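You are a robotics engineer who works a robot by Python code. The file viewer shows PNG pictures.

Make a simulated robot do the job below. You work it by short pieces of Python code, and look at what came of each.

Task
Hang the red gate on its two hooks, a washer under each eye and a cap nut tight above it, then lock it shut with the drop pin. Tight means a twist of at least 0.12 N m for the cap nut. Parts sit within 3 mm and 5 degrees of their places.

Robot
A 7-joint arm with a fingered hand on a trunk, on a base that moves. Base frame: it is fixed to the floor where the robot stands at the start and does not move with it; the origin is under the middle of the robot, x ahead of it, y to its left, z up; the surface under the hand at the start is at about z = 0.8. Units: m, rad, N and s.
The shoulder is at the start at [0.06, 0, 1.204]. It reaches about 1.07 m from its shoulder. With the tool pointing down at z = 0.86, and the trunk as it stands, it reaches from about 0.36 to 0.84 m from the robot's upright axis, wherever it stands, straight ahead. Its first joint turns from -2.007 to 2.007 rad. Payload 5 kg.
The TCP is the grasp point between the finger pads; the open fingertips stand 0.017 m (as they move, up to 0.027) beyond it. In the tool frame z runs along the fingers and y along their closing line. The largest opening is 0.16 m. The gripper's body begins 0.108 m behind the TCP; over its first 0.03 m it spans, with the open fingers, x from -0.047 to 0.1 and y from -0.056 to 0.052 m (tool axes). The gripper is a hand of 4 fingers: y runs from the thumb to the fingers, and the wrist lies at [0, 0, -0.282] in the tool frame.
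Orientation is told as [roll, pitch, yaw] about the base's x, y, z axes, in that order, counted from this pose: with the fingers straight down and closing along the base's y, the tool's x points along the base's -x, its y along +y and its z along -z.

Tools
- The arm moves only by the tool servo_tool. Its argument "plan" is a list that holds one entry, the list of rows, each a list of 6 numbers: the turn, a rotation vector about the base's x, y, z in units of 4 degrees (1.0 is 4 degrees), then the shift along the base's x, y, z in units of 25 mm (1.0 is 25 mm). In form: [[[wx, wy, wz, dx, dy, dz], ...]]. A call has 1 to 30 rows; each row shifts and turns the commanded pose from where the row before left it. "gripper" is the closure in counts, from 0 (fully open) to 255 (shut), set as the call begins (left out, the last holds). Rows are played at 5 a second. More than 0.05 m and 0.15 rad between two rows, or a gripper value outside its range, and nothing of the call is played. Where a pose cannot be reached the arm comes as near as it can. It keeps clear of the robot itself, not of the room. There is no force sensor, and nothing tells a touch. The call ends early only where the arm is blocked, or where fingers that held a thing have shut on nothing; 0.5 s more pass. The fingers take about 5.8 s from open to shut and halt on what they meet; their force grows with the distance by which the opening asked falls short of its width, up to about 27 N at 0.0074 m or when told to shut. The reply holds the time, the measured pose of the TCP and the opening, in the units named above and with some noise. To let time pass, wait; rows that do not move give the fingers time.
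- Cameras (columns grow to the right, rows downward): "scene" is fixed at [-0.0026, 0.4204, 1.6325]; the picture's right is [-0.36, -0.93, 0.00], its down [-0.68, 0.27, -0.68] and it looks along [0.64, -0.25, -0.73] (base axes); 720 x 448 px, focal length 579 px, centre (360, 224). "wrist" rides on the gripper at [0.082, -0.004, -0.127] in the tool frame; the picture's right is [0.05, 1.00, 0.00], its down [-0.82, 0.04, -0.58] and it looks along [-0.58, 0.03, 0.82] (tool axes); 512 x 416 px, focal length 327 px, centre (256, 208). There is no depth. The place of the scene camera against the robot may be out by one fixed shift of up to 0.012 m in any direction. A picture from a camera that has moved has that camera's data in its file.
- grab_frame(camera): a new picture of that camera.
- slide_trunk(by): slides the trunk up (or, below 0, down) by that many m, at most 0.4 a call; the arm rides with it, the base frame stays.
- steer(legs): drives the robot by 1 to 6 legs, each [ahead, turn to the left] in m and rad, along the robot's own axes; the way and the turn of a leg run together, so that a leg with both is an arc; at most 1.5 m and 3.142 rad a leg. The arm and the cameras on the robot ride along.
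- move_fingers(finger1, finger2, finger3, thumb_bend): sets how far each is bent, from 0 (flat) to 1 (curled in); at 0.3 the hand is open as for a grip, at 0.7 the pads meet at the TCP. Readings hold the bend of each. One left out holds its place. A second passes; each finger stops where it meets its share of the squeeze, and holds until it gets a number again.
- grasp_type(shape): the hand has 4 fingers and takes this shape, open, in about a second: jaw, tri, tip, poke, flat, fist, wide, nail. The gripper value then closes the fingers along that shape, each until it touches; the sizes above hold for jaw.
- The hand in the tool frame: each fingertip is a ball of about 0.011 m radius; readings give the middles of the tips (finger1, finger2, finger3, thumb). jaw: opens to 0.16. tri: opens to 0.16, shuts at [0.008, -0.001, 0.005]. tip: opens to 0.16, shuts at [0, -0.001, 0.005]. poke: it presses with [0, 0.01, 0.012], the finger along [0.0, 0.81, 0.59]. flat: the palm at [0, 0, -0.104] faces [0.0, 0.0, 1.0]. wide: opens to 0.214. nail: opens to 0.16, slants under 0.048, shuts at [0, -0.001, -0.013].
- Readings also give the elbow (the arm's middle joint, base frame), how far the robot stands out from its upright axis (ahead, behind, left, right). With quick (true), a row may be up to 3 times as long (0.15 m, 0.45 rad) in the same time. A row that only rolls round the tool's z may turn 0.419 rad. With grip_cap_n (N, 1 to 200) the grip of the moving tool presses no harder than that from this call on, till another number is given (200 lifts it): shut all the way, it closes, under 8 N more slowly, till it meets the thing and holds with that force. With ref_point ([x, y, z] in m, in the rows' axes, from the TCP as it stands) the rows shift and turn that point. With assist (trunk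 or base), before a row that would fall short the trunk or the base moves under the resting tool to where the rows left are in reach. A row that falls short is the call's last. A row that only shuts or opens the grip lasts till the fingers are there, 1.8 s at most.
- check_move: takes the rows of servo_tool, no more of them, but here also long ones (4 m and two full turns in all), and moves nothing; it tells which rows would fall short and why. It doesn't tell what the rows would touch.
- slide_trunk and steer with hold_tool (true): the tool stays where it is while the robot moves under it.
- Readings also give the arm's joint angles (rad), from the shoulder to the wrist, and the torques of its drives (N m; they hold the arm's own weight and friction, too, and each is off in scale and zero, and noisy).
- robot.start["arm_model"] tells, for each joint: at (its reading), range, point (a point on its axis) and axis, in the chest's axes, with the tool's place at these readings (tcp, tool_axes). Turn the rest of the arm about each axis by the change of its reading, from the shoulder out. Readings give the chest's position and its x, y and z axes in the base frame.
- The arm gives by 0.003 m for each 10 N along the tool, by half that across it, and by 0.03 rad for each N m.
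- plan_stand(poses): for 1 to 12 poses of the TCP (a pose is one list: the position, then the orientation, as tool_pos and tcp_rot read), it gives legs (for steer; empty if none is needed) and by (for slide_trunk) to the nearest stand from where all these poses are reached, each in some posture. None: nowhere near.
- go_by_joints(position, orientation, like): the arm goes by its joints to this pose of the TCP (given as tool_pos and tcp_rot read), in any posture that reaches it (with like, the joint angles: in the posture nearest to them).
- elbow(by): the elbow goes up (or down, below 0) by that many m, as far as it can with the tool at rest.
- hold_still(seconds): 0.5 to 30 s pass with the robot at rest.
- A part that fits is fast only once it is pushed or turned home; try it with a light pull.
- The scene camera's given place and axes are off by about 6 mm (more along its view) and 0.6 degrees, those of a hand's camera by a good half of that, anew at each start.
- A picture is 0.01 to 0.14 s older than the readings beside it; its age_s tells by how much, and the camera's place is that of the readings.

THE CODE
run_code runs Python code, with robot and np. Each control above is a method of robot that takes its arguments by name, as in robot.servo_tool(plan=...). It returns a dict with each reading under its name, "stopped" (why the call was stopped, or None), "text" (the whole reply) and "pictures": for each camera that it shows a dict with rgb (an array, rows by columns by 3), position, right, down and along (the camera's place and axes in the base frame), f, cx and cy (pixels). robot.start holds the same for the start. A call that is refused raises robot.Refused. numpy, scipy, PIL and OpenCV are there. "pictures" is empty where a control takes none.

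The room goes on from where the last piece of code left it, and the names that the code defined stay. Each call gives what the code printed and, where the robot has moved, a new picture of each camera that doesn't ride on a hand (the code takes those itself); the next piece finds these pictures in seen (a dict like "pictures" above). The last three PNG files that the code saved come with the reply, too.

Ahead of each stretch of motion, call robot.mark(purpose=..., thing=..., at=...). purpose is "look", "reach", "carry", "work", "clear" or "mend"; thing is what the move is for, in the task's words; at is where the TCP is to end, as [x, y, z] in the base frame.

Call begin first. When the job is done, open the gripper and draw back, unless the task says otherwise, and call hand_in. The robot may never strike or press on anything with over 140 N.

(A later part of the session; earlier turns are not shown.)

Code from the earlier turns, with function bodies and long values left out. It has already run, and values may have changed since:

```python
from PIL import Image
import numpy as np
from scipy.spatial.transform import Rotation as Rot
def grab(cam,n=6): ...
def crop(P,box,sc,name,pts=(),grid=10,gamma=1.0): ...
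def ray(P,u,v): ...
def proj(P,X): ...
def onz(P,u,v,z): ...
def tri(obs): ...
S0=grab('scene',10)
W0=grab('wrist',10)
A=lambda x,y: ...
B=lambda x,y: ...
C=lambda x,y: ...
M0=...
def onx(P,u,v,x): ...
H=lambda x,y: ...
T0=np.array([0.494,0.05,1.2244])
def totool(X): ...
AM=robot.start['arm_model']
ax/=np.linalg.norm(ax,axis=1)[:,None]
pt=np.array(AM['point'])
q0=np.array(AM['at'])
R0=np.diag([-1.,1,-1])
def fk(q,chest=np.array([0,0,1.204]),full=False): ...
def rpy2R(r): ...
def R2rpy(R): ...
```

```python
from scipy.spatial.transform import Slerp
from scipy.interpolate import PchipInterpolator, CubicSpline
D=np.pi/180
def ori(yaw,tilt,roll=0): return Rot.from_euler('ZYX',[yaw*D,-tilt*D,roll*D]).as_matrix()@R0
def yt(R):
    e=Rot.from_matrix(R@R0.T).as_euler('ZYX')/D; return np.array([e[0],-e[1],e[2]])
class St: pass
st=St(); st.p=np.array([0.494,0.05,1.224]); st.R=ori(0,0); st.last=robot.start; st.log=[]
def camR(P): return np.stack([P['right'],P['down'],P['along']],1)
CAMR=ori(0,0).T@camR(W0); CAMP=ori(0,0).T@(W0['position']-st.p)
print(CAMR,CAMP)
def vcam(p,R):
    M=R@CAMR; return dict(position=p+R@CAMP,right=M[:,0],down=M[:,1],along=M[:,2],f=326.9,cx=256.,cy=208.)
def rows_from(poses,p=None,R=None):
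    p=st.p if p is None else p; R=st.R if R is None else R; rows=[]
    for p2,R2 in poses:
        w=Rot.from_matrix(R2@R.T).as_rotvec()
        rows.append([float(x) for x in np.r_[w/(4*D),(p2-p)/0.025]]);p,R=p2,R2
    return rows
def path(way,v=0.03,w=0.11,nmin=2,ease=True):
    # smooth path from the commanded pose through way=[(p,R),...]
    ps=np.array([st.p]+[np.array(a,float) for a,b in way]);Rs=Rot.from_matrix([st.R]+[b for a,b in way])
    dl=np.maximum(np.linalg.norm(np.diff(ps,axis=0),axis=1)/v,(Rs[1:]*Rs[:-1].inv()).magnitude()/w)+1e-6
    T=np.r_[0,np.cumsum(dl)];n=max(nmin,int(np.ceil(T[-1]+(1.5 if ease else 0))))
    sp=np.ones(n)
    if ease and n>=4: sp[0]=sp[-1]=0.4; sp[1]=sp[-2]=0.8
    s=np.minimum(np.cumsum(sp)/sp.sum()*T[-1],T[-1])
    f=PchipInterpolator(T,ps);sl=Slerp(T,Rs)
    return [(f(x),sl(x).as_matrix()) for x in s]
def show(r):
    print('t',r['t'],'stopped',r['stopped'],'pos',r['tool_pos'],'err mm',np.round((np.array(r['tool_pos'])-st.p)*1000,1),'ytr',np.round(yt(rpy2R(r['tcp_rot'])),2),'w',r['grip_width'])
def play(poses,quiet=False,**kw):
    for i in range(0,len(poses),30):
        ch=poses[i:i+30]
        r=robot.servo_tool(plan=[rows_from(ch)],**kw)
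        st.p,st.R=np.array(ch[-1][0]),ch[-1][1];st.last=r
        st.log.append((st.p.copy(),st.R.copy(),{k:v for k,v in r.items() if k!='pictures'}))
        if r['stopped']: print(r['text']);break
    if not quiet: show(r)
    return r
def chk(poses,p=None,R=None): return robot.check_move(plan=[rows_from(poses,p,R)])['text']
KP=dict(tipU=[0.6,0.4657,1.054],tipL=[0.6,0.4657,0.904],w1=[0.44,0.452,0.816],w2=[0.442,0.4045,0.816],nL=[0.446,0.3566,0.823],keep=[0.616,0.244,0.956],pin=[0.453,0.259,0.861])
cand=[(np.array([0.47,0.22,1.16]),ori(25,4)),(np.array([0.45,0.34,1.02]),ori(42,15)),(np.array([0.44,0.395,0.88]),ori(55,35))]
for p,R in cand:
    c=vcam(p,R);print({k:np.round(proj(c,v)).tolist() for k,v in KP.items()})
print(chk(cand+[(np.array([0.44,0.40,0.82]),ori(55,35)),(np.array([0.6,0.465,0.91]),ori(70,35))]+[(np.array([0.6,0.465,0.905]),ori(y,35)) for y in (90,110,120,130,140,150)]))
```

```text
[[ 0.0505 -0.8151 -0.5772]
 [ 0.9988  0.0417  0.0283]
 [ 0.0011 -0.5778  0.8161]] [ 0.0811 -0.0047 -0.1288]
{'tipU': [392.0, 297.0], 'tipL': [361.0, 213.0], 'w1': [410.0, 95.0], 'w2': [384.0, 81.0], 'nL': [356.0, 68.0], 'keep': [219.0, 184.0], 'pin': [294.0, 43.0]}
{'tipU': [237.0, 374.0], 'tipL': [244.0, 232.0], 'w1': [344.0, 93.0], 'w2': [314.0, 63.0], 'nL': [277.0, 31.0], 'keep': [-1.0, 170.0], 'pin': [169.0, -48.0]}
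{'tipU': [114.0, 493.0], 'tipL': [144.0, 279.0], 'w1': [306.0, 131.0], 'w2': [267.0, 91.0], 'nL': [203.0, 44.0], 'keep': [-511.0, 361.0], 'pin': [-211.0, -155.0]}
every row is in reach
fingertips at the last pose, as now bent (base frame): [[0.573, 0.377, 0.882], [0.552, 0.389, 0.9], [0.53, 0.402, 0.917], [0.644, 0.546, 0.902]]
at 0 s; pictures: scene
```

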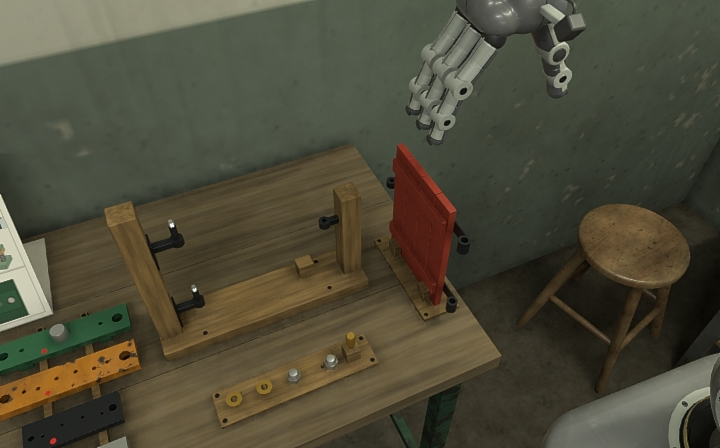

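```python
robot.mark(purpose='reach',thing='washer',at=[0.441,0.402,0.82])
r=robot.grasp_type(shape='tip');print(r['text'])
r=play(path([(np.array([0.47,0.22,1.16]),ori(30,5))]))
print(r['text'])
V={}
def look(name,n=6,scene=True):
    W=grab('wrist',n);W['cmd']=(st.p.copy(),st.R.copy());W['tips']=np.array(st.last['fingertips']);V[name]=W
    Rh=camR(W)@np.linalg.inv(CAMR);u,s,vt=np.linalg.svd(Rh);Rh=u@vt;ph=W['position']-Rh@CAMP
    W['hand']=(ph,Rh)
    print(name,'hand by cam',ph,'err mm',np.round((ph-st.p)*1e3,1),yt(Rh))
    if scene: V[name+'s']=grab('scene',n)
    return W
W1=look('w1')
crop(W1,(0,0,512,416),3,'a.png',grid=20,gamma=0.75)
crop(V['w1s'],(200,0,520,260),4,'b.png',grid=20,gamma=0.8)
```

```text
t: 0.9
tool_pos: [0.494, 0.05, 1.2244]
tcp_rot: [0.0, 0.0, 0.001]
grip_width: 0.1601
shape: tip
bend: [0.01, 0.3, 0.01, 0.25]
fingertips: [[0.0292, 0.1233, -0.0142], [-0.0001, 0.0897, 0.0069], [-0.0293, 0.1243, -0.0137], [-0.0001, -0.0927, 0.0034]]
joint angles: [0.143, 0.03, 0.265, 1.855, -0.442, 1.492, -1.881]
joint torques: [-1.51, -14.1, 0.05, -12.25, 0.27, 0.04, 0.24]
elbow: [0.1107, 0.0037, 1.59]
trunk travel left (down, up): [-0.813, 0.177]
robot x, y, heading: [0.0012, -0.0016, 0.005]
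stands out: [0.551, 0.302, 0.345, 0.345]
chest position: [-0.0008, 0.0004, 1.2038]
chest axes: [[1.0, 0.0, 0.0], [0.0, 1.0, -0.0001], [0.0, 0.0001, 1.0]]
t 3.0 stopped None pos [0.4694, 0.22, 1.1605] err mm [-0.6  0.   0.5] ytr [30.14  4.7   0.06] w 0.1601
t: 3.0
tool_pos: [0.4694, 0.22, 1.1605]
tcp_rot: [0.001, -0.082, 0.526]
grip_width: 0.1601
shape: tip
bend: [0.02, 0.3, 0.02, 0.3]
fingertips: [[0.0306, 0.1227, -0.0131], [-0.0002, 0.0899, 0.0064], [-0.0301, 0.1236, -0.0127], [-0.0001, -0.0927, 0.0034]]
joint angles: [-0.065, 0.098, 0.452, 1.958, -0.375, 1.189, -1.887]
joint torques: [-1.55, -14.45, 0.85, -11.65, 0.28, -0.02, 0.22]
elbow: [0.1309, 0.0211, 1.5887]
joints allow a turn about the tool's z of: [4.887, -1.047]
trunk travel left (down, up): [-0.813, 0.177]
robot x, y, heading: [0.0012, -0.0016, 0.005]
stands out: [0.536, 0.302, 0.359, 0.345]
chest position: [-0.0009, 0.0003, 1.2038]
chest axes: [[1.0, 0.0, 0.0], [0.0, 1.0, 0.0], [0.0, 0.0, 1.0]]
w1 hand by cam [0.4685 0.2207 1.1593] err mm [-1.5  0.7 -0.7] [30.2226  4.7441  0.1553]
at 3 s; pictures: scene, a.png, b.png
```

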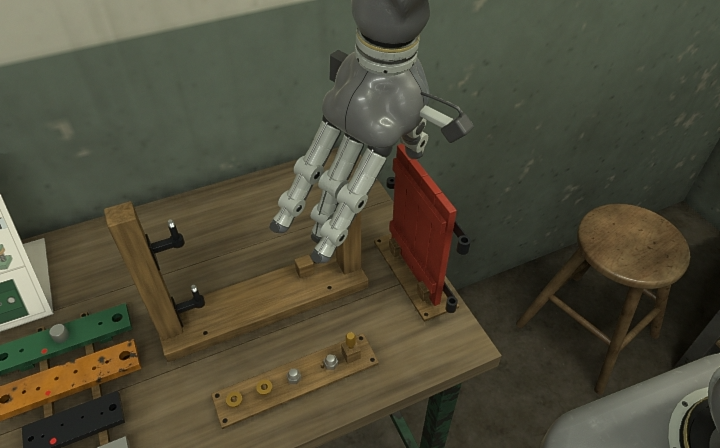

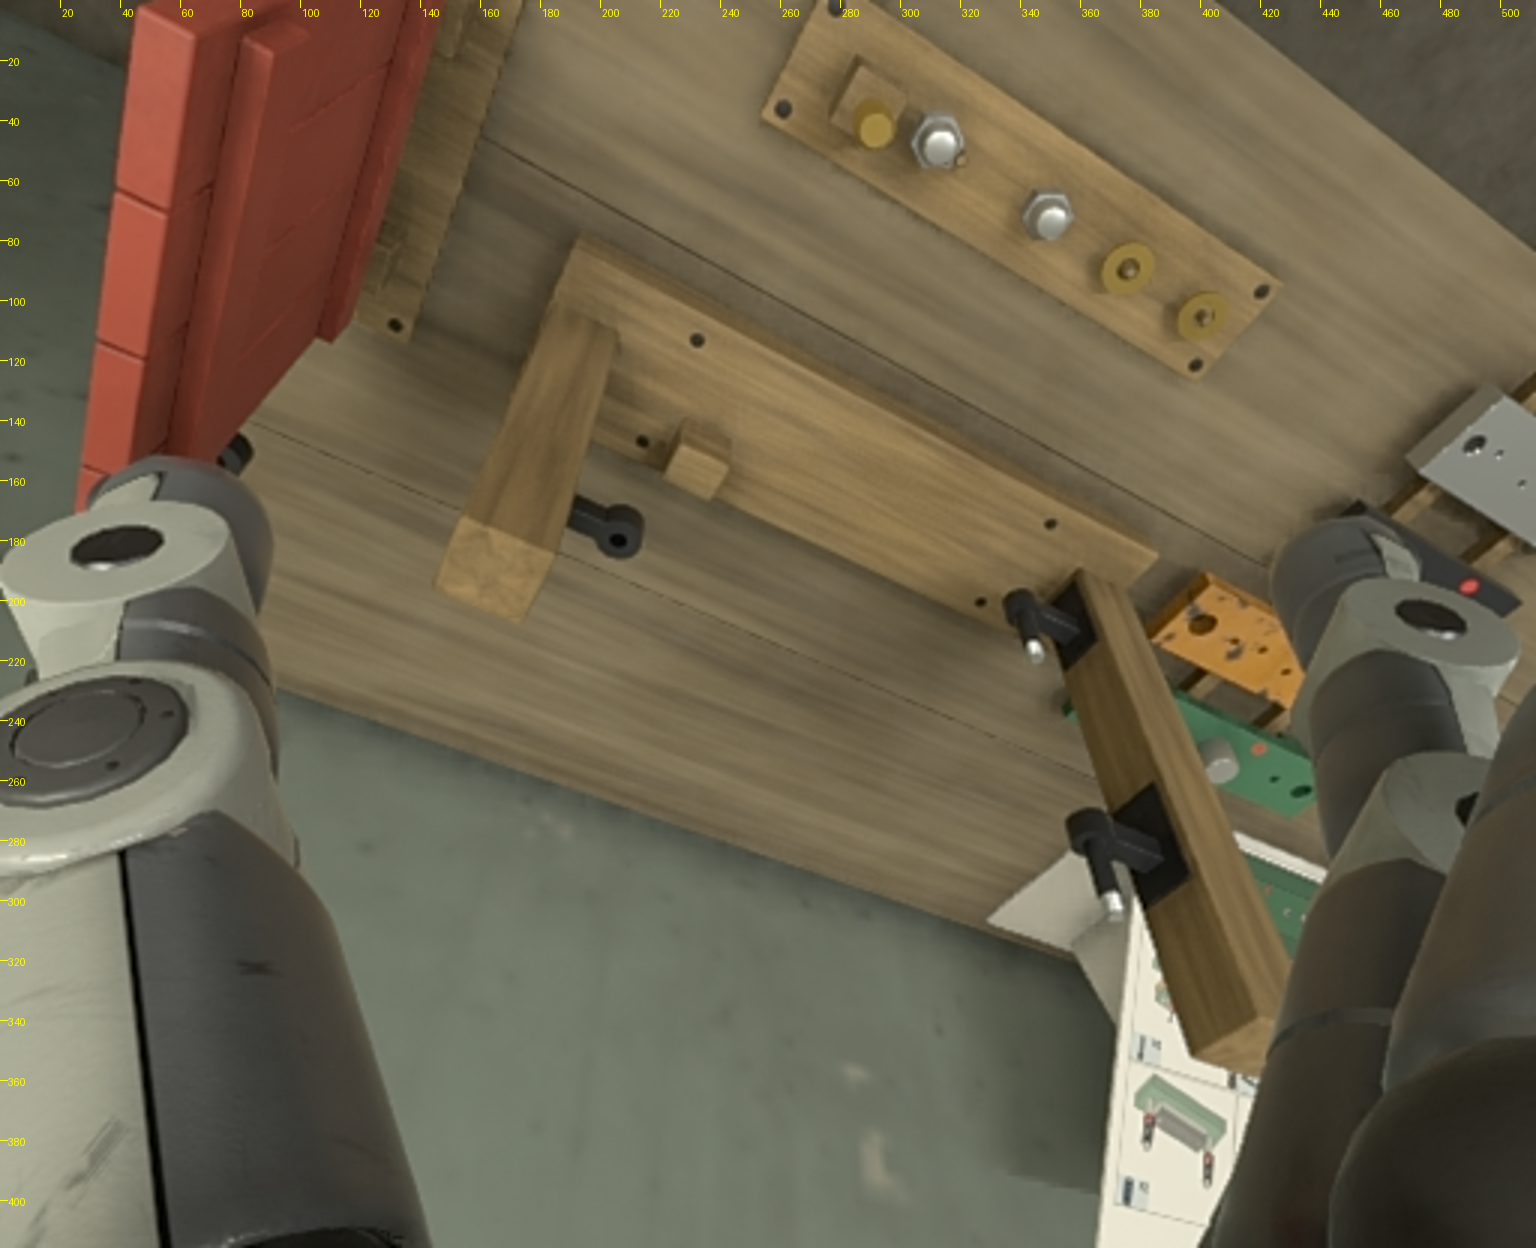

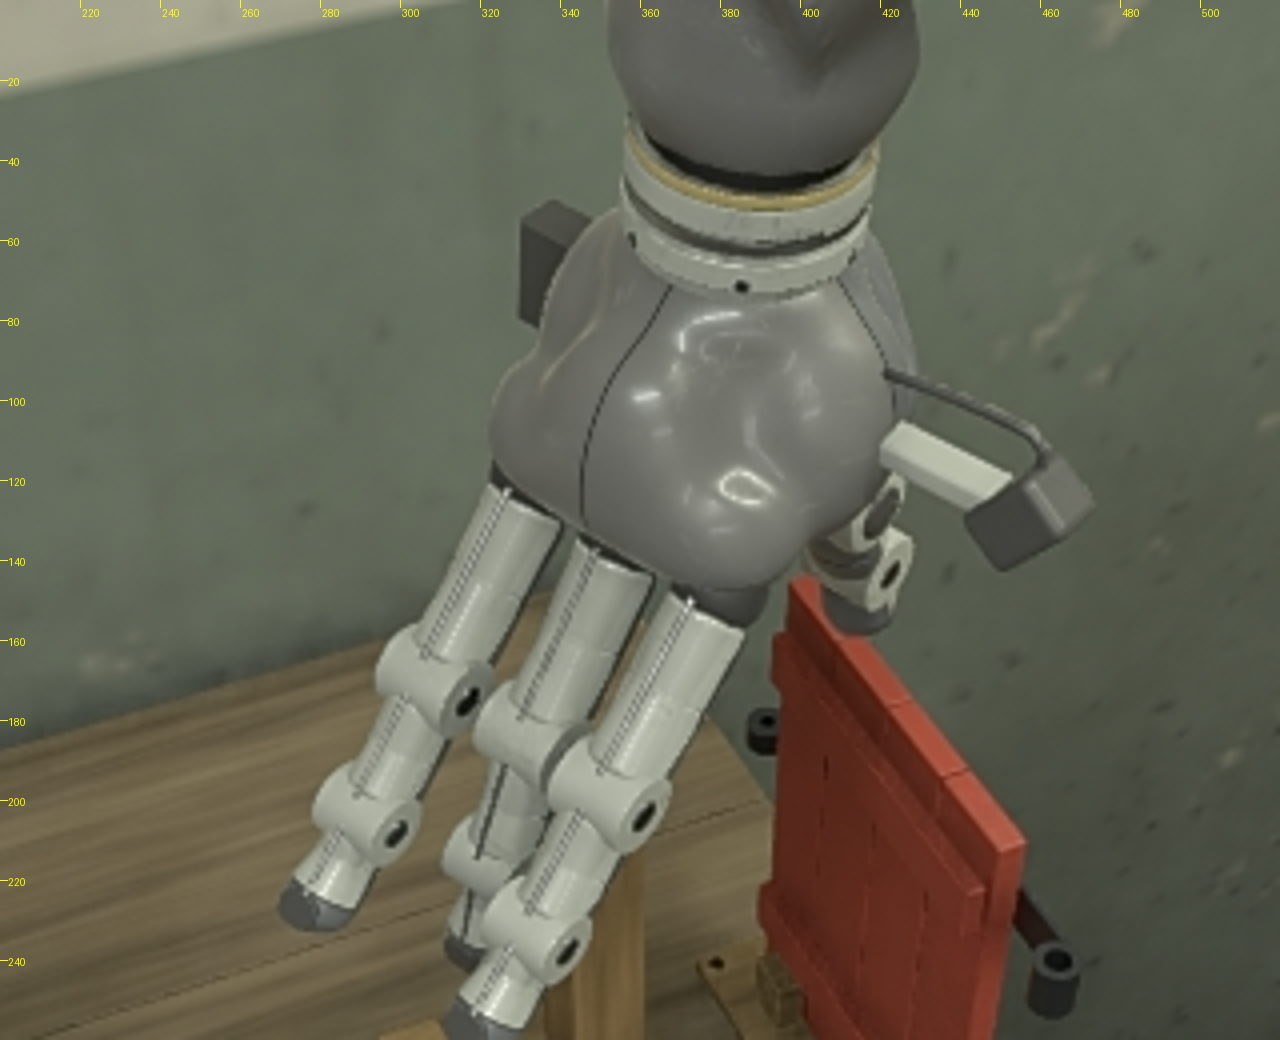

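```python
def intool(P,u,v,p,R,axis,val):
    o,d=ray(P,u,v);o=R.T@(o-p);d=R.T@d;return o+d*(val-o[axis])/d[axis]
for uv in [(330,55),(330,79),(338,50)]:
    print([intool(V['w1s'],*uv,st.p,st.R,1,y) for y in(-0.015,0,0.015)])
V['w1']['read']=(np.array(r['tool_pos']),rpy2R(r['tcp_rot']))
V['w0']=W0;W0['read']=(np.array(robot.start['tool_pos']),rpy2R(robot.start['tcp_rot']));W0['cmd']=(np.array([0.494,0.05,1.224]),ori(0,0))
def look(name,n=6,scene=True):
    W=grab('wrist',n);W['cmd']=(st.p.copy(),st.R.copy());W['tips']=np.array(st.last['fingertips']);V[name]=W
    W['read']=(np.array(st.last['tool_pos']),rpy2R(st.last['tcp_rot']));W['q']=st.last['joint angles']
    p,R=W['read']
    print(name,'cam in tool',R.T@(W['position']-p),'drot deg',Rot.from_matrix(R.T@camR(W)@CAMR.T).as_rotvec()/D)
    if scene: V[name+'s']=grab('scene',n)
    return W
for n in('w0','w1'):
    p,R=V[n]['read'];print(n,R.T@(V[n]['position']-p),Rot.from_matrix(R.T@camR(V[n])@CAMR.T).as_rotvec()/D)
r=play(path([(np.array([0.448,0.335,1.02]),ori(44,15))],v=0.022),gripper=110)
print(r['text'])
W2=look('w2')
crop(W2,(0,0,512,416),3,'a.png',grid=20,gamma=0.75)
```

```text
[array([-0.0857, -0.015 , -0.1255]), array([-0.0733,  0.    , -0.1386]), array([-0.0608,  0.015 , -0.1518])]
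[array([-0.0846, -0.015 , -0.0942]), array([-0.0721,  0.    , -0.1085]), array([-0.0597,  0.015 , -0.1227])]
[array([-0.0747, -0.015 , -0.137 ]), array([-0.0627,  0.    , -0.1497]), array([-0.0506,  0.015 , -0.1624])]
w0 [ 0.0811 -0.0046 -0.1284] [-0.      0.      0.0573]
w1 [ 0.0817 -0.004  -0.1275] [-0.105  -0.0457 -0.0848]
t 5.6 stopped None pos [0.4488, 0.3345, 1.0186] err mm [ 0.8 -0.5 -1.4] ytr [44.06 15.07  0.  ] w 0.0921
t: 5.6
tool_pos: [0.4488, 0.3345, 1.0186]
tcp_rot: [0.0, -0.263, 0.769]
grip_width: 0.0921
shape: tip
bend: [0.02, 0.47, 0.02, 0.47]
fingertips: [[0.0295, 0.125, -0.0149], [-0.0002, 0.0557, 0.0063], [-0.0293, 0.1244, -0.015], [0.0002, -0.059, 0.004]]
joint angles: [-0.279, 0.333, 0.476, 2.128, -0.443, 0.546, -1.51]
joint torques: [-1.54, -17.41, 1.91, -10.01, 0.13, -0.43, 0.2]
elbow: [0.2061, 0.0625, 1.5586]
joints allow a turn about the tool's z of: [6.283, -1.92]
trunk travel left (down, up): [-0.813, 0.177]
robot x, y, heading: [0.0012, -0.0016, 0.005]
stands out: [0.514, 0.302, 0.461, 0.345]
chest position: [-0.0008, 0.0002, 1.2038]
chest axes: [[1.0, 0.0, -0.0001], [0.0, 1.0, 0.0001], [0.0001, -0.0001, 1.0]]
w2 cam in tool [ 0.0818 -0.0024 -0.1286] drot deg [0.0429 0.1145 0.0376]
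at 6 s; pictures: scene, a.png
```

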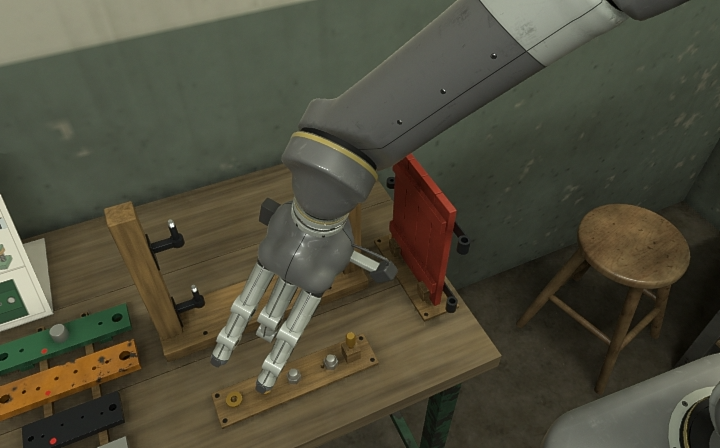

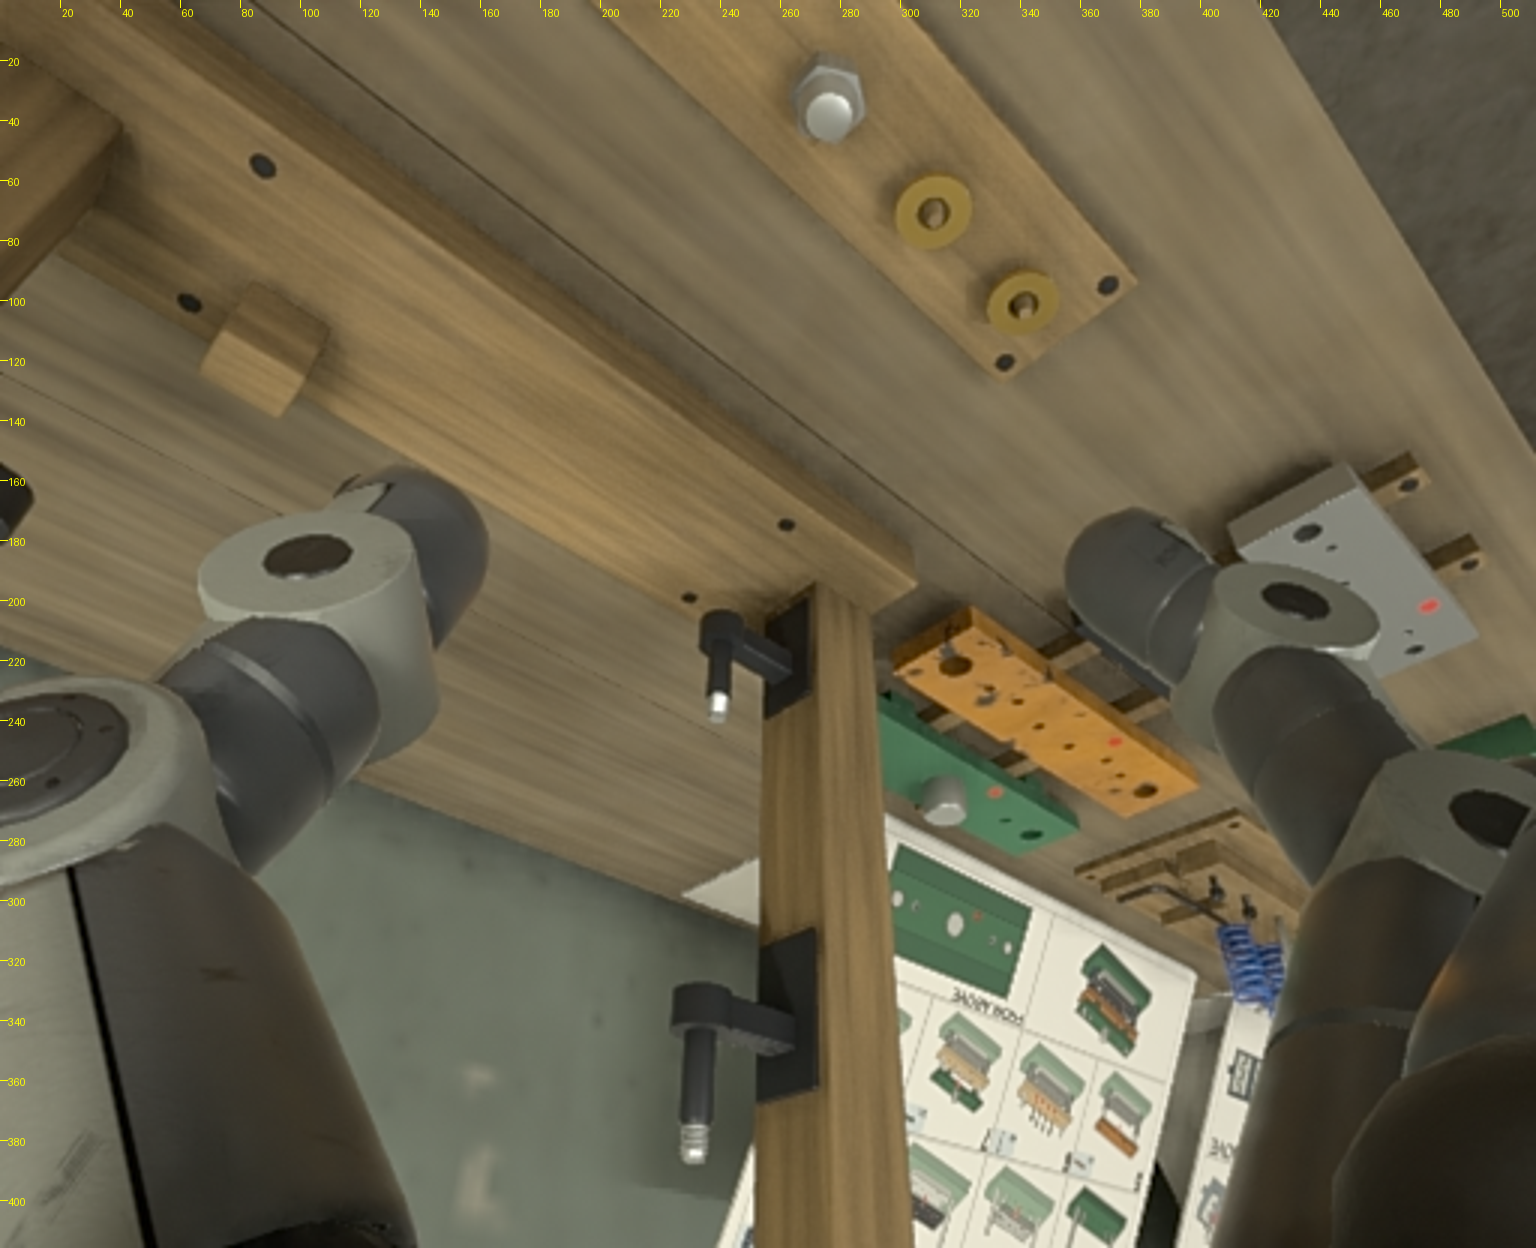

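```python
crop(V['w2s'],(200,170,410,400),6,'a.png',grid=10,gamma=0.7)
def blob(P,u,v,rad=6,dark=True):
    g=P['rgb'].mean(2) if dark is not None else None
    g=P['rgb'][...,0]
    for it in range(3):
        x0,y0=int(round(u-rad)),int(round(v-rad));x0=max(x0,0);y0=max(y0,0)
        a=g[y0:y0+2*rad,x0:x0+2*rad];yy,xx=np.mgrid[:a.shape[0],:a.shape[1]]
        rr=np.hypot(xx+x0+.5-u,yy+y0+.5-v)
        bg=np.median(a[(rr>rad-1.5)&(rr<rad+.5)]);fg=np.sort(a[rr<2.5])[:3].mean()
        w=np.clip(((bg-a)/(bg-fg)-0.25)/0.55,0,1)*(rr<rad-0.5)
        u=(w*(xx+x0+.5)).sum()/w.sum();v=(w*(yy+y0+.5)).sum()/w.sum()
    return u,v
V['s0']=S0
OBS={}
def ob(view,name,uv,rad=None,sig=None):
    if rad: uv=blob(V[view],*uv,rad)
    OBS[(view,name)]=(np.array(uv,float),sig or (0.15 if rad else 0.45))
T3=lambda x,y:(x/3,y/3)
for n,uv in dict(bs_nr=B(1172,488),bs_nl=B(552,714),bs_fr=B(1104,357),tr_fr=B(1329,741),tr_nr=B(1386,849),tr_fl=B(611,1028),tr_nl=B(650,1154),gs_fl=A(624,776),gs_nl=A(952,1291)).items(): ob('s0',n,uv,4)
for n,uv in dict(bs_nr=C(700,558),tr_fr=C(712,187),gs_nr=C(123,184),gs_fr=C(127,752)).items(): ob('w0',n,uv,5)
for n,uv in dict(bs_nr=T3(697,340),bs_fr=T3(642,441),bs_nl=T3(1050,523),bs_fl=T3(980,602),tr_fr=T3(783,108),tr_fl=T3(1195,365),tr_nl=T3(1262,292),gs_fl=T3(395,325)).items(): ob('w1',n,uv,5 if n!='bs_fl' else 4)
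for n,uv in dict(bs_nr=T3(262,166),bs_fr=T3(189,302),bs_nl=T3(786,524),bs_fl=T3(689,598),tr_fl=T3(1004,362),tr_nl=T3(1108,286)).items(): ob('w2',n,uv,7 if n in('bs_nr','bs_fr') else 5)
for k,(s,w) in M0.items():
    if k[:2] in('p_','g_') or k in('keep','eyeU','eyeL','pin','tab_fr','stop_nl','stop_fr'):
        ob('s0',k,s);ob('w0',k,w)
for n,uv in dict(p_nr=T3(461,516),p_nl=T3(556,553),p_fl=T3(522,623),p_fr=T3(433,585),keep=T3(618,541),pin=T3(876,130),g_nl=T3(194,37),g_nr=T3(138,11),stop_nl=T3(729,466),stop_fr=T3(665,478)).items(): ob('w1',n,uv)
def tiles(items,name,sc=12,half=16,cols=4,gamma=0.7):
    ims=[]
    for it in items:
        vw,uv=it[:2];h=it[2] if len(it)>2 else half
        x0,y0=int(uv[0])-h,int(uv[1])-h
        s=sc*half//h
        im=crop(V[vw],(x0,y0,x0+2*h,y0+2*h),s,None,grid=5 if h<25 else 10,gamma=gamma,pts=it[3] if len(it)>3 else [uv]);ims.append(im)
    w=2*half*sc;out=Image.new('RGB',(w*cols,w*((len(ims)-1)//cols+1)))
    for i,im in enumerate(ims): out.paste(im,(w*(i%cols),w*(i//cols)))
    out.save(name)
tiles([('s0',(170.2,221.1)),('w1',(371.7,304)),('w2',(231.2,386.5)),('w2',(311.2,70.8)),('s0',(193.5,286.8)),('w1',(345.3,218.8)),('w2',(239.3,239.3)),('w2',(341,101.3)),('s0',(264.2,386.8)),('s0',(234,398.8)),('w1',(376,89.5)),('w1',(401,105.3))],'b.png')
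```

```text
at 6 s; pictures: a.png, b.png
```

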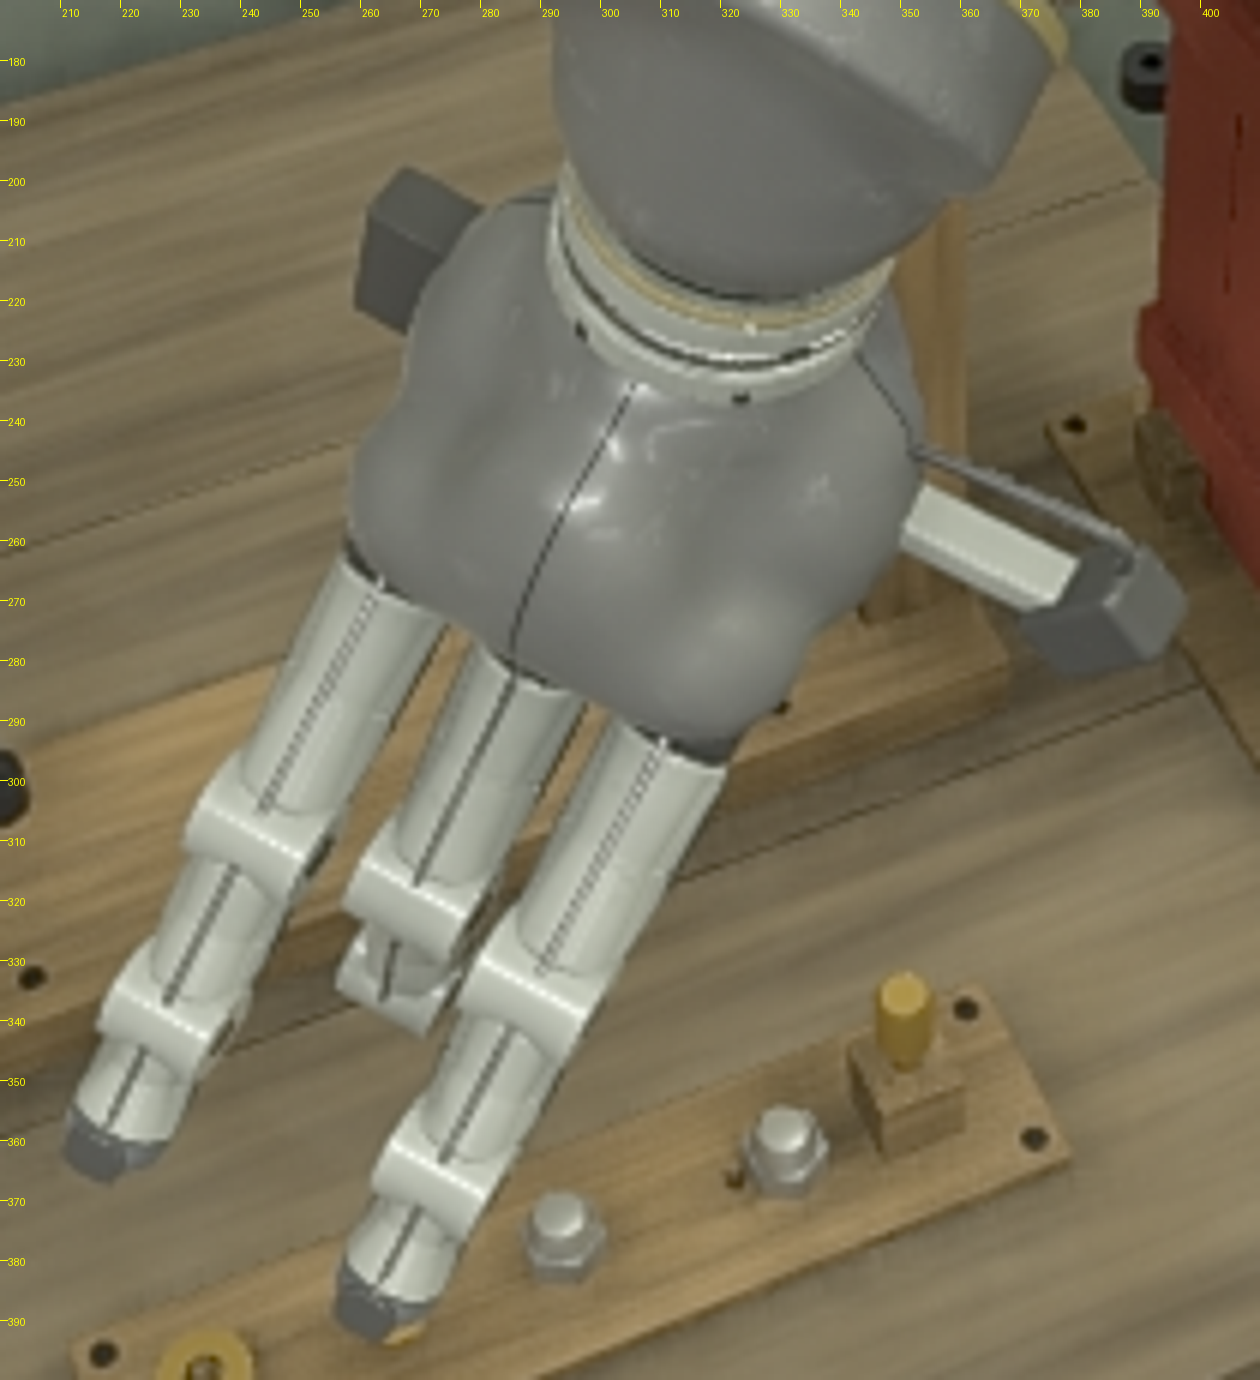

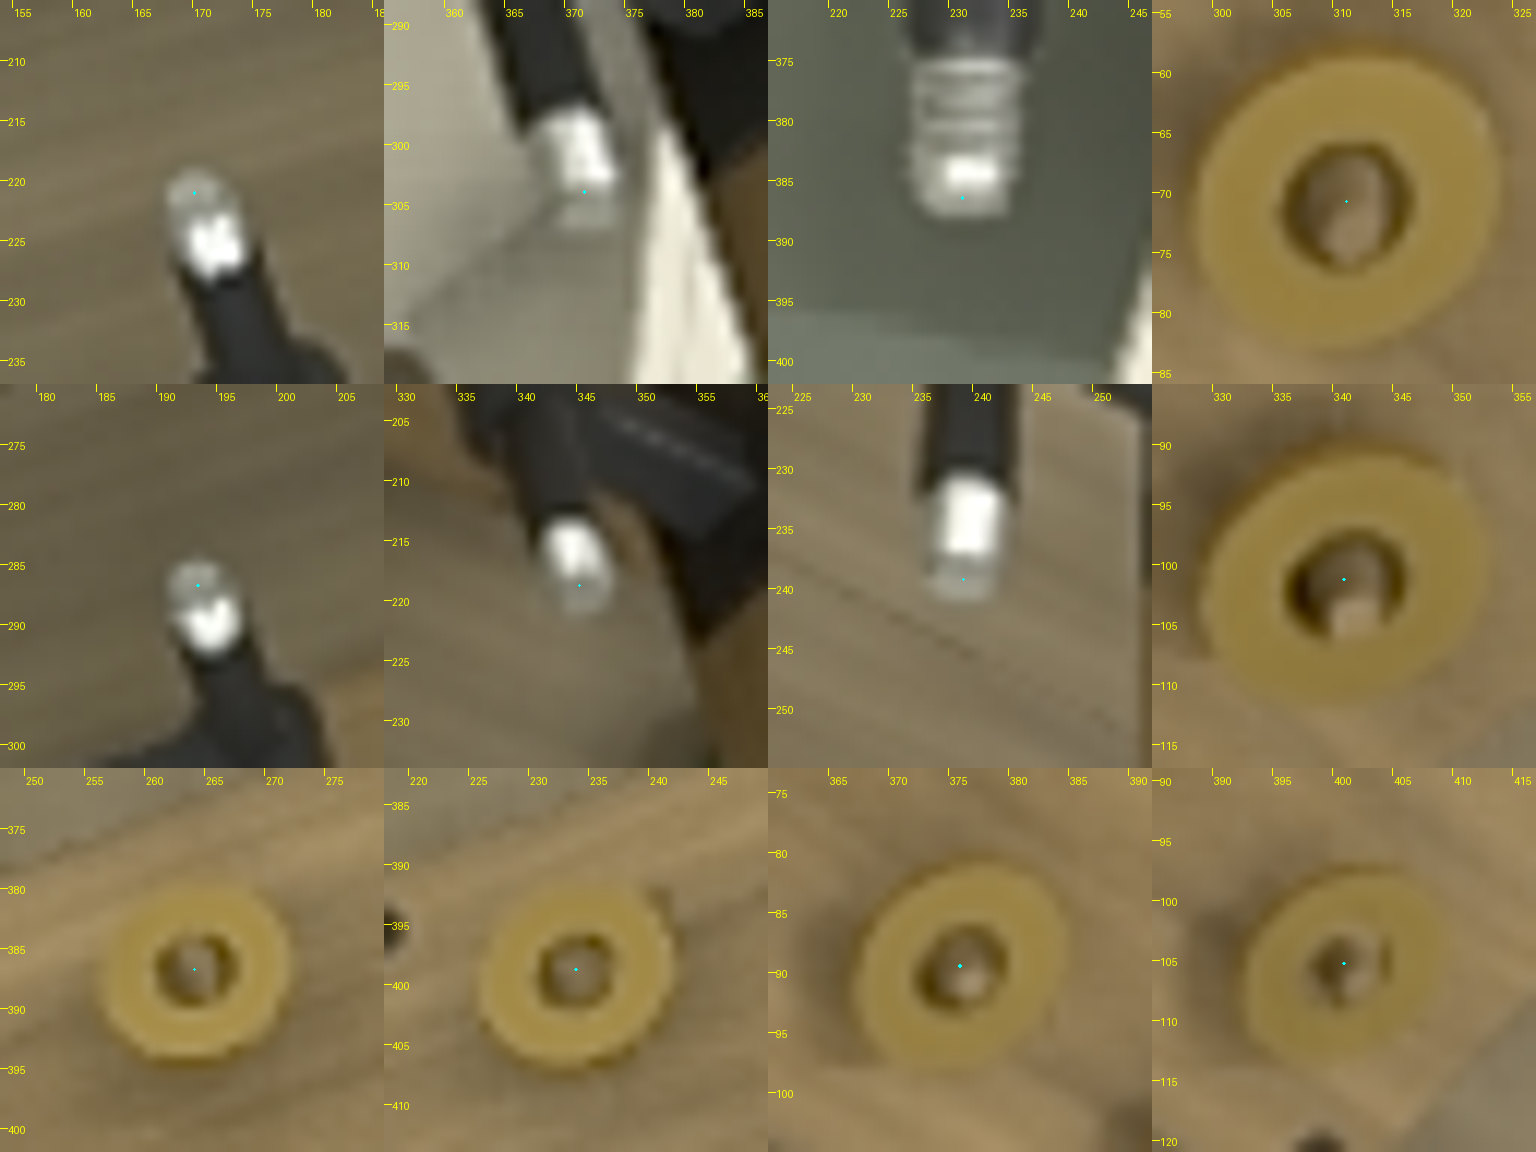

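```python
from scipy.optimize import least_squares
for vw,n,uv in [('s0','tipU',(170.0,221.0)),('w1','tipU',(371.8,305.3)),('w2','tipU',(231.1,387.3)),('s0','tipL',(193.3,286.7)),('w1','tipL',(345.5,219.0)),('w2','tipL',(239.2,239.6)),
 ('w2','wa2',(311.2,71.1)),('w2','wa1',(341.2,101.7)),('s0','wa2',(264.2,386.8)),('s0','wa1',(233.9,398.9)),('w1','wa2',(376.2,89.8)),('w1','wa1',(401.2,105.7))]: ob(vw,n,uv,sig=0.3)
MP0=np.array([0.0817,-0.0038,-0.1275])
def orth(M): u,s,vt=np.linalg.svd(M);return u@vt
MR0=orth(CAMR)
def rv(w): return Rot.from_rotvec(w).as_matrix()
def hand_prior(W):
    Rc=orth(camR(W))@MR0.T;pc=W['position']-Rc@MP0
    p,R=W['read'];return (p+pc)/2,orth(R+Rc)
def mkcam(P,pos,M):
    Q=dict(P);Q.update(position=pos,right=M[:,0],down=M[:,1],along=M[:,2]);return Q
CAL=dict(sc=np.zeros(6),mt=np.zeros(6),hv={},X={})
TOOLOBS=[]  # (tool point, uv, sig) in wrist camera
def cam_of(vw,sc=None,mt=None,hv=None):
    sc=CAL['sc'] if sc is None else sc;mt=CAL['mt'] if mt is None else mt
    P=V[vw]
    if P['cx']==360: return mkcam(P,S0['position']+sc[:3],rv(sc[3:])@orth(camR(S0)))
    hv=CAL['hv'].get(vw,np.zeros(6)) if hv is None else hv
    if 'hp' not in P: P['hp']=hand_prior(P)
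    p,R=P['hp'];p=p+hv[:3];R=rv(hv[3:])@R
    Q=mkcam(P,p+R@(MP0+mt[:3]),R@rv(mt[3:])@MR0);Q['H']=(p,R);return Q
def toolcam(mt=None):
    mt=CAL['mt'] if mt is None else mt
    return mkcam(dict(f=326.9,cx=256.,cy=208.),MP0+mt[:3],rv(mt[3:])@MR0)
SAMEZ=[['bs_nr','bs_nl','bs_fr','bs_fl'],['tr_fr','tr_nl','tr_fl'],['p_nr','p_nl','p_fl','p_fr']]
SAMEXY=[['tipU','tipL']]
def BA(verbose=True):
    names=sorted({n for v,n in OBS});names=[n for n in names if sum(1 for k in OBS if k[1]==n)>1]
    obs=[(k,o) for k,o in OBS.items() if k[1] in names]
    views=sorted({k[0] for k,o in obs});wv=[v for v in views if V[v]['cx']!=360]
    X0=[tri([(cam_of(k[0]),*o[0]) for k,o in obs if k[1]==n])[0] for n in names]
    x0=np.r_[CAL['sc'],CAL['mt'],np.concatenate([CAL['hv'].get(v,np.zeros(6)) for v in wv]),np.ravel(X0)]
    byv={v:([names.index(k[1]) for k,o in obs if k[0]==v],np.array([o[0] for k,o in obs if k[0]==v]),np.array([o[1] for k,o in obs if k[0]==v])) for v in views}
    def res(x):
        sc,mt=x[:6],x[6:12];hv=x[12:12+6*len(wv)].reshape(-1,6);X=x[12+6*len(wv):].reshape(-1,3);out=[]
        for v in views:
            c=cam_of(v,sc,mt,hv[wv.index(v)] if v in wv else None);i,uv,s=byv[v]
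            out.append(((proj(c,X[i])-uv)/s[:,None]).ravel())
        out+=[sc/np.r_[[.009]*3,[.6*D]*3],mt/np.r_[[.003]*3,[.35*D]*3],(hv/np.r_[[.0005]*3,[.07*D]*3]).ravel()]
        for g in SAMEZ:
            z=X[[names.index(n) for n in g if n in names],2];out.append((z-z.mean())/0.0001)
        for g in SAMEXY:
            z=X[[names.index(n) for n in g if n in names],:2];out.append(((z-z.mean(0))/0.0001).ravel())
        tc=toolcam(mt)
        for Xt,uv,s in TOOLOBS: out.append((proj(tc,Xt)-uv)/s)
        return np.concatenate(out)
    sol=least_squares(res,x0,x_scale=1e-3,loss='soft_l1',f_scale=2);x=sol.x
    cov=np.sqrt(np.diag(np.linalg.inv(sol.jac.T@sol.jac)))
    CAL['sc'],CAL['mt']=x[:6],x[6:12]
    for i,v in enumerate(wv): CAL['hv'][v]=x[12+6*i:18+6*i]
    X=x[12+6*len(wv):].reshape(-1,3);sX=cov[12+6*len(wv):].reshape(-1,3)
    CAL['X'].update(dict(zip(names,X)))
    u=np.r_[[1e3]*3,[1/D]*3]
    print('cost',sol.cost,'n',len(sol.fun)-len(x),'scene',np.round(x[:6]*u,2),'mount',np.round(x[6:12]*u,2),'+-',np.round(cov[6:12]*u,2))
    if verbose:
        for v in wv: print(v,np.round(CAL['hv'][v]*u,2))
        for i,n in enumerate(names):
            if verbose is True or n in verbose: print(n,X[i],np.round(sX[i]*1e3,1),' '.join('%s:%.1f'%(k[0],np.linalg.norm(proj(cam_of(k[0]),X[i])-o[0])) for k,o in obs if k[1]==n))
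BA()
```

```text
cost 23.168840220861355 n 84 scene [ 2.47 -7.82  6.86  0.09  0.2   0.29] mount [ 0.23 -1.08  1.95  0.08  0.1   0.21] +- [1.51 1.69 2.79 0.11 0.15 0.27]
w0 [-0.03  0.04 -0.34  0.03  0.06  0.03]
w1 [-0.09 -0.16  0.46 -0.05 -0.09 -0.04]
w2 [ 0.11  0.15 -0.12  0.05  0.03  0.01]
bs_fl [0.6308 0.4702 0.8247] [2.3 2.8 3.2] w1:0.1 w2:0.1
bs_fr [0.645  0.2514 0.8247] [1.9 2.6 3.2] s0:0.1 w1:0.3 w2:0.1
bs_nl [0.567  0.466  0.8247] [2.1 2.6 3.2] s0:0.0 w1:0.0 w2:0.0
bs_nr [0.5812 0.2472 0.8247] [1.7 2.4 3.2] s0:0.1 w0:0.1 w1:0.0 w2:0.1
eyeL [0.4542 0.079  0.8682] [1.6 2.  3.5] s0:0.3 w0:0.3
eyeU [0.4545 0.0794 1.0172] [1.5 1.9 3.2] s0:0.1 w0:0.1
g_fl [0.6543 0.0984 1.044 ] [2.2 2.6 3.3] s0:0.0 w0:0.0
g_fr [0.6557 0.0864 1.043 ] [2.2 2.6 3.3] s0:0.0 w0:0.0
g_nl [0.4904 0.0871 1.0419] [1.6 2.  3.1] s0:0.5 w0:0.3 w1:0.3
g_nr [0.4916 0.0761 1.0417] [1.6 2.  3.1] s0:0.5 w0:0.5 w1:0.6
gs_fl [0.6645 0.1189 0.8066] [2.2 2.8 3.8] s0:0.1 w1:0.1
keep [0.6137 0.2396 0.9606] [1.9 2.5 3.2] s0:0.2 w0:0.2 w1:0.3
p_fl [0.632  0.2164 1.0085] [1.8 2.6 3. ] s0:0.3 w0:0.4 w1:0.2
p_fr [0.6336 0.1837 1.0085] [1.8 2.6 3. ] s0:0.3 w0:0.4 w1:0.7
p_nl [0.597  0.2134 1.0085] [1.7 2.4 3. ] s0:0.3 w0:0.3 w1:0.3
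p_nr [0.5998 0.1809 1.0085] [1.7 2.4 3. ] s0:0.3 w0:0.3 w1:0.2
pin [0.4522 0.2548 0.8669] [1.5 2.  3.4] s0:0.2 w0:0.4 w1:0.2
stop_fr [0.6418 0.2638 0.853 ] [2.1 2.7 3.6] s0:0.3 w0:0.6 w1:1.0
stop_nl [0.6173 0.2879 0.8544] [2.  2.6 3.5] s0:0.1 w0:0.2 w1:0.3
tab_fr [0.9639 0.0622 0.7984] [5.1 4.2 5.4] s0:0.4 w0:0.4
tipL [0.5989 0.4623 0.909 ] [2.2 2.6 3.1] s0:0.0 w1:0.5 w2:0.3
tipU [0.5989 0.4623 1.0591] [2.2 2.6 2.9] s0:0.2 w1:0.3 w2:0.2
tr_fl [0.4607 0.4712 0.8078] [1.9 2.3 3.2] s0:0.1 w1:0.0 w2:0.0
tr_fr [0.4763 0.2285 0.8078] [1.5 2.1 3.2] s0:0.1 w0:0.0 w1:0.1
tr_nl [0.417  0.4684 0.8078] [1.8 2.2 3.2] s0:0.0 w1:0.0 w2:0.0
wa1 [0.4401 0.4477 0.8191] [1.8 2.2 3.3] w2:0.1 s0:0.2 w1:0.1
wa2 [0.4432 0.4002 0.819 ] [1.7 2.2 3.3] w2:0.1 s0:0.0 w1:0.1
at 6 s; pictures: none, as the robot has not moved
```

```python
def sph_sil(c,X,r,n=48):
    d=np.array(X)-c['position'];L=np.linalg.norm(d);d=d/L
    a=np.cross(c['down'],d);a/=np.linalg.norm(a);b=np.cross(d,a);th=np.arange(n)*2*np.pi/n
    s=r/L;return proj(c,c['position']+d*np.sqrt(1-s*s)+s*(np.outer(np.cos(th),a)+np.outer(np.sin(th),b)))
tc=toolcam()
V['w0']['tips']=np.array(robot.start['fingertips'])
its=[]
BALLS=[('w0',0),('w0',1),('w0',2),('w0',3),('w1',1),('w1',3),('w2',1),('w2',3)]
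for vw,i in BALLS:
    X=V[vw]['tips'][i];its.append((vw,proj(tc,X),40,sph_sil(tc,X,0.013 if i==3 else 0.011)))
tiles(its,'a.png',sc=5,half=40)
```

```text
at 6 s; pictures: a.png
```

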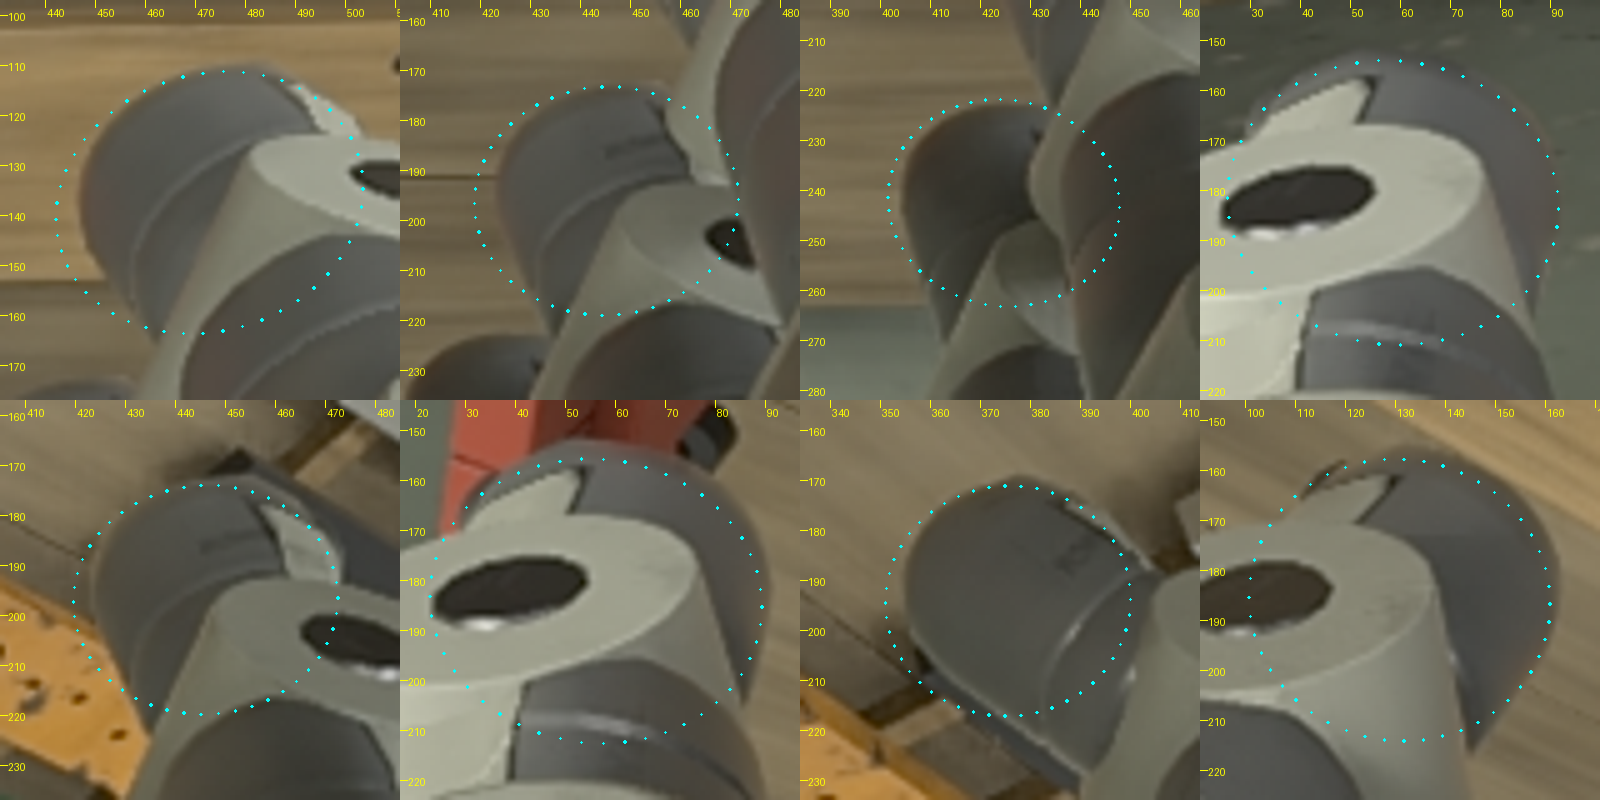

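```python
from scipy.ndimage import map_coordinates, gaussian_filter1d
def samp(P,uv): 
    uv=np.atleast_2d(uv);return np.stack([map_coordinates(P['rgb'][...,c],[uv[:,1]-.5,uv[:,0]-.5],order=1,mode='nearest') for c in range(3)],1)
def edge(P,uv,d,rg=6,fn=None,sign=0):
    t=np.arange(-rg,rg+.01,0.1);s=samp(P,uv+np.outer(t,d))
    if fn: 
        g=gaussian_filter1d(fn(s),6,order=1);g=np.abs(g) if sign==0 else g*sign
    else: g=np.linalg.norm(gaussian_filter1d(s,6,axis=0,order=1),axis=1)
    i=np.argmax(g);return uv+t[i]*d,g[i]*10
SIL=[]
its=[]
for vw,i in BALLS:
    X=V[vw]['tips'][i];c0=proj(tc,X);s=sph_sil(tc,X,0.013 if i==3 else 0.011,36)
    idx=[k%36 for k in range(29,38)] if i==3 else range(17,26)
    pts=[]
    for k in idx:
        d=s[k]-c0;d/=np.linalg.norm(d);e,g=edge(V[vw],s[k]+[2,-1],d,4);pts.append(e);SIL.append((X,i==3,e))
    its.append((vw,c0,40,pts))
tiles(its,'a.png',sc=5,half=40)
def silres(mt,rf,rt):
    tc=toolcam(mt);out=[]
    for X,th,e in SIL:
        o,d=ray(tc,*e);out.append(np.linalg.norm(np.cross(X-o,d))-(rt if th else rf))
    return np.array(out)
def f(x): return np.r_[silres(np.r_[x[:3],CAL['mt'][3:]],x[3],x[4])/0.0004,(x[3]-.011)/.0005,(x[4]-.013)/.0005]
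s=least_squares(f,np.r_[CAL['mt'][:3],.011,.013],x_scale=1e-3,loss='soft_l1');print(s.x*1e3,np.sqrt(np.diag(np.linalg.inv(s.jac.T@s.jac)))*1e3);print(np.round(s.fun[:-2].reshape(8,-1)*0.4,2))
```

```text
[-1.2276 -1.7199  2.4709 10.4339 13.5178] [0.2563 0.343  0.6299 0.3851 0.3771]
[[ 0.04  0.01  0.09  0.23  0.16  0.14  0.11  0.06  0.05]
 [-0.21 -0.14 -0.26 -0.08  0.04 -0.06 -0.21 -0.22 -0.23]
 [ 0.6   0.32  0.19  0.29  0.2  -0.06 -0.12 -0.39 -0.5 ]
 [-1.98 -0.39 -0.23 -0.02 -0.1  -0.22 -0.71 -0.45 -0.26]
 [ 1.38 -0.31 -0.25 -0.25 -0.13  0.27 -0.16  0.11 -0.32]
 [ 0.59  0.62  0.55  0.47  0.39  0.26  0.2   0.15  0.  ]
 [-0.42 -0.21 -0.06  0.14  0.06  0.17  0.24  0.17  0.05]
 [-0.15 -0.1   0.23 -0.    0.13  0.2   0.12 -0.06 -0.18]]
at 6 s; pictures: a.png
```

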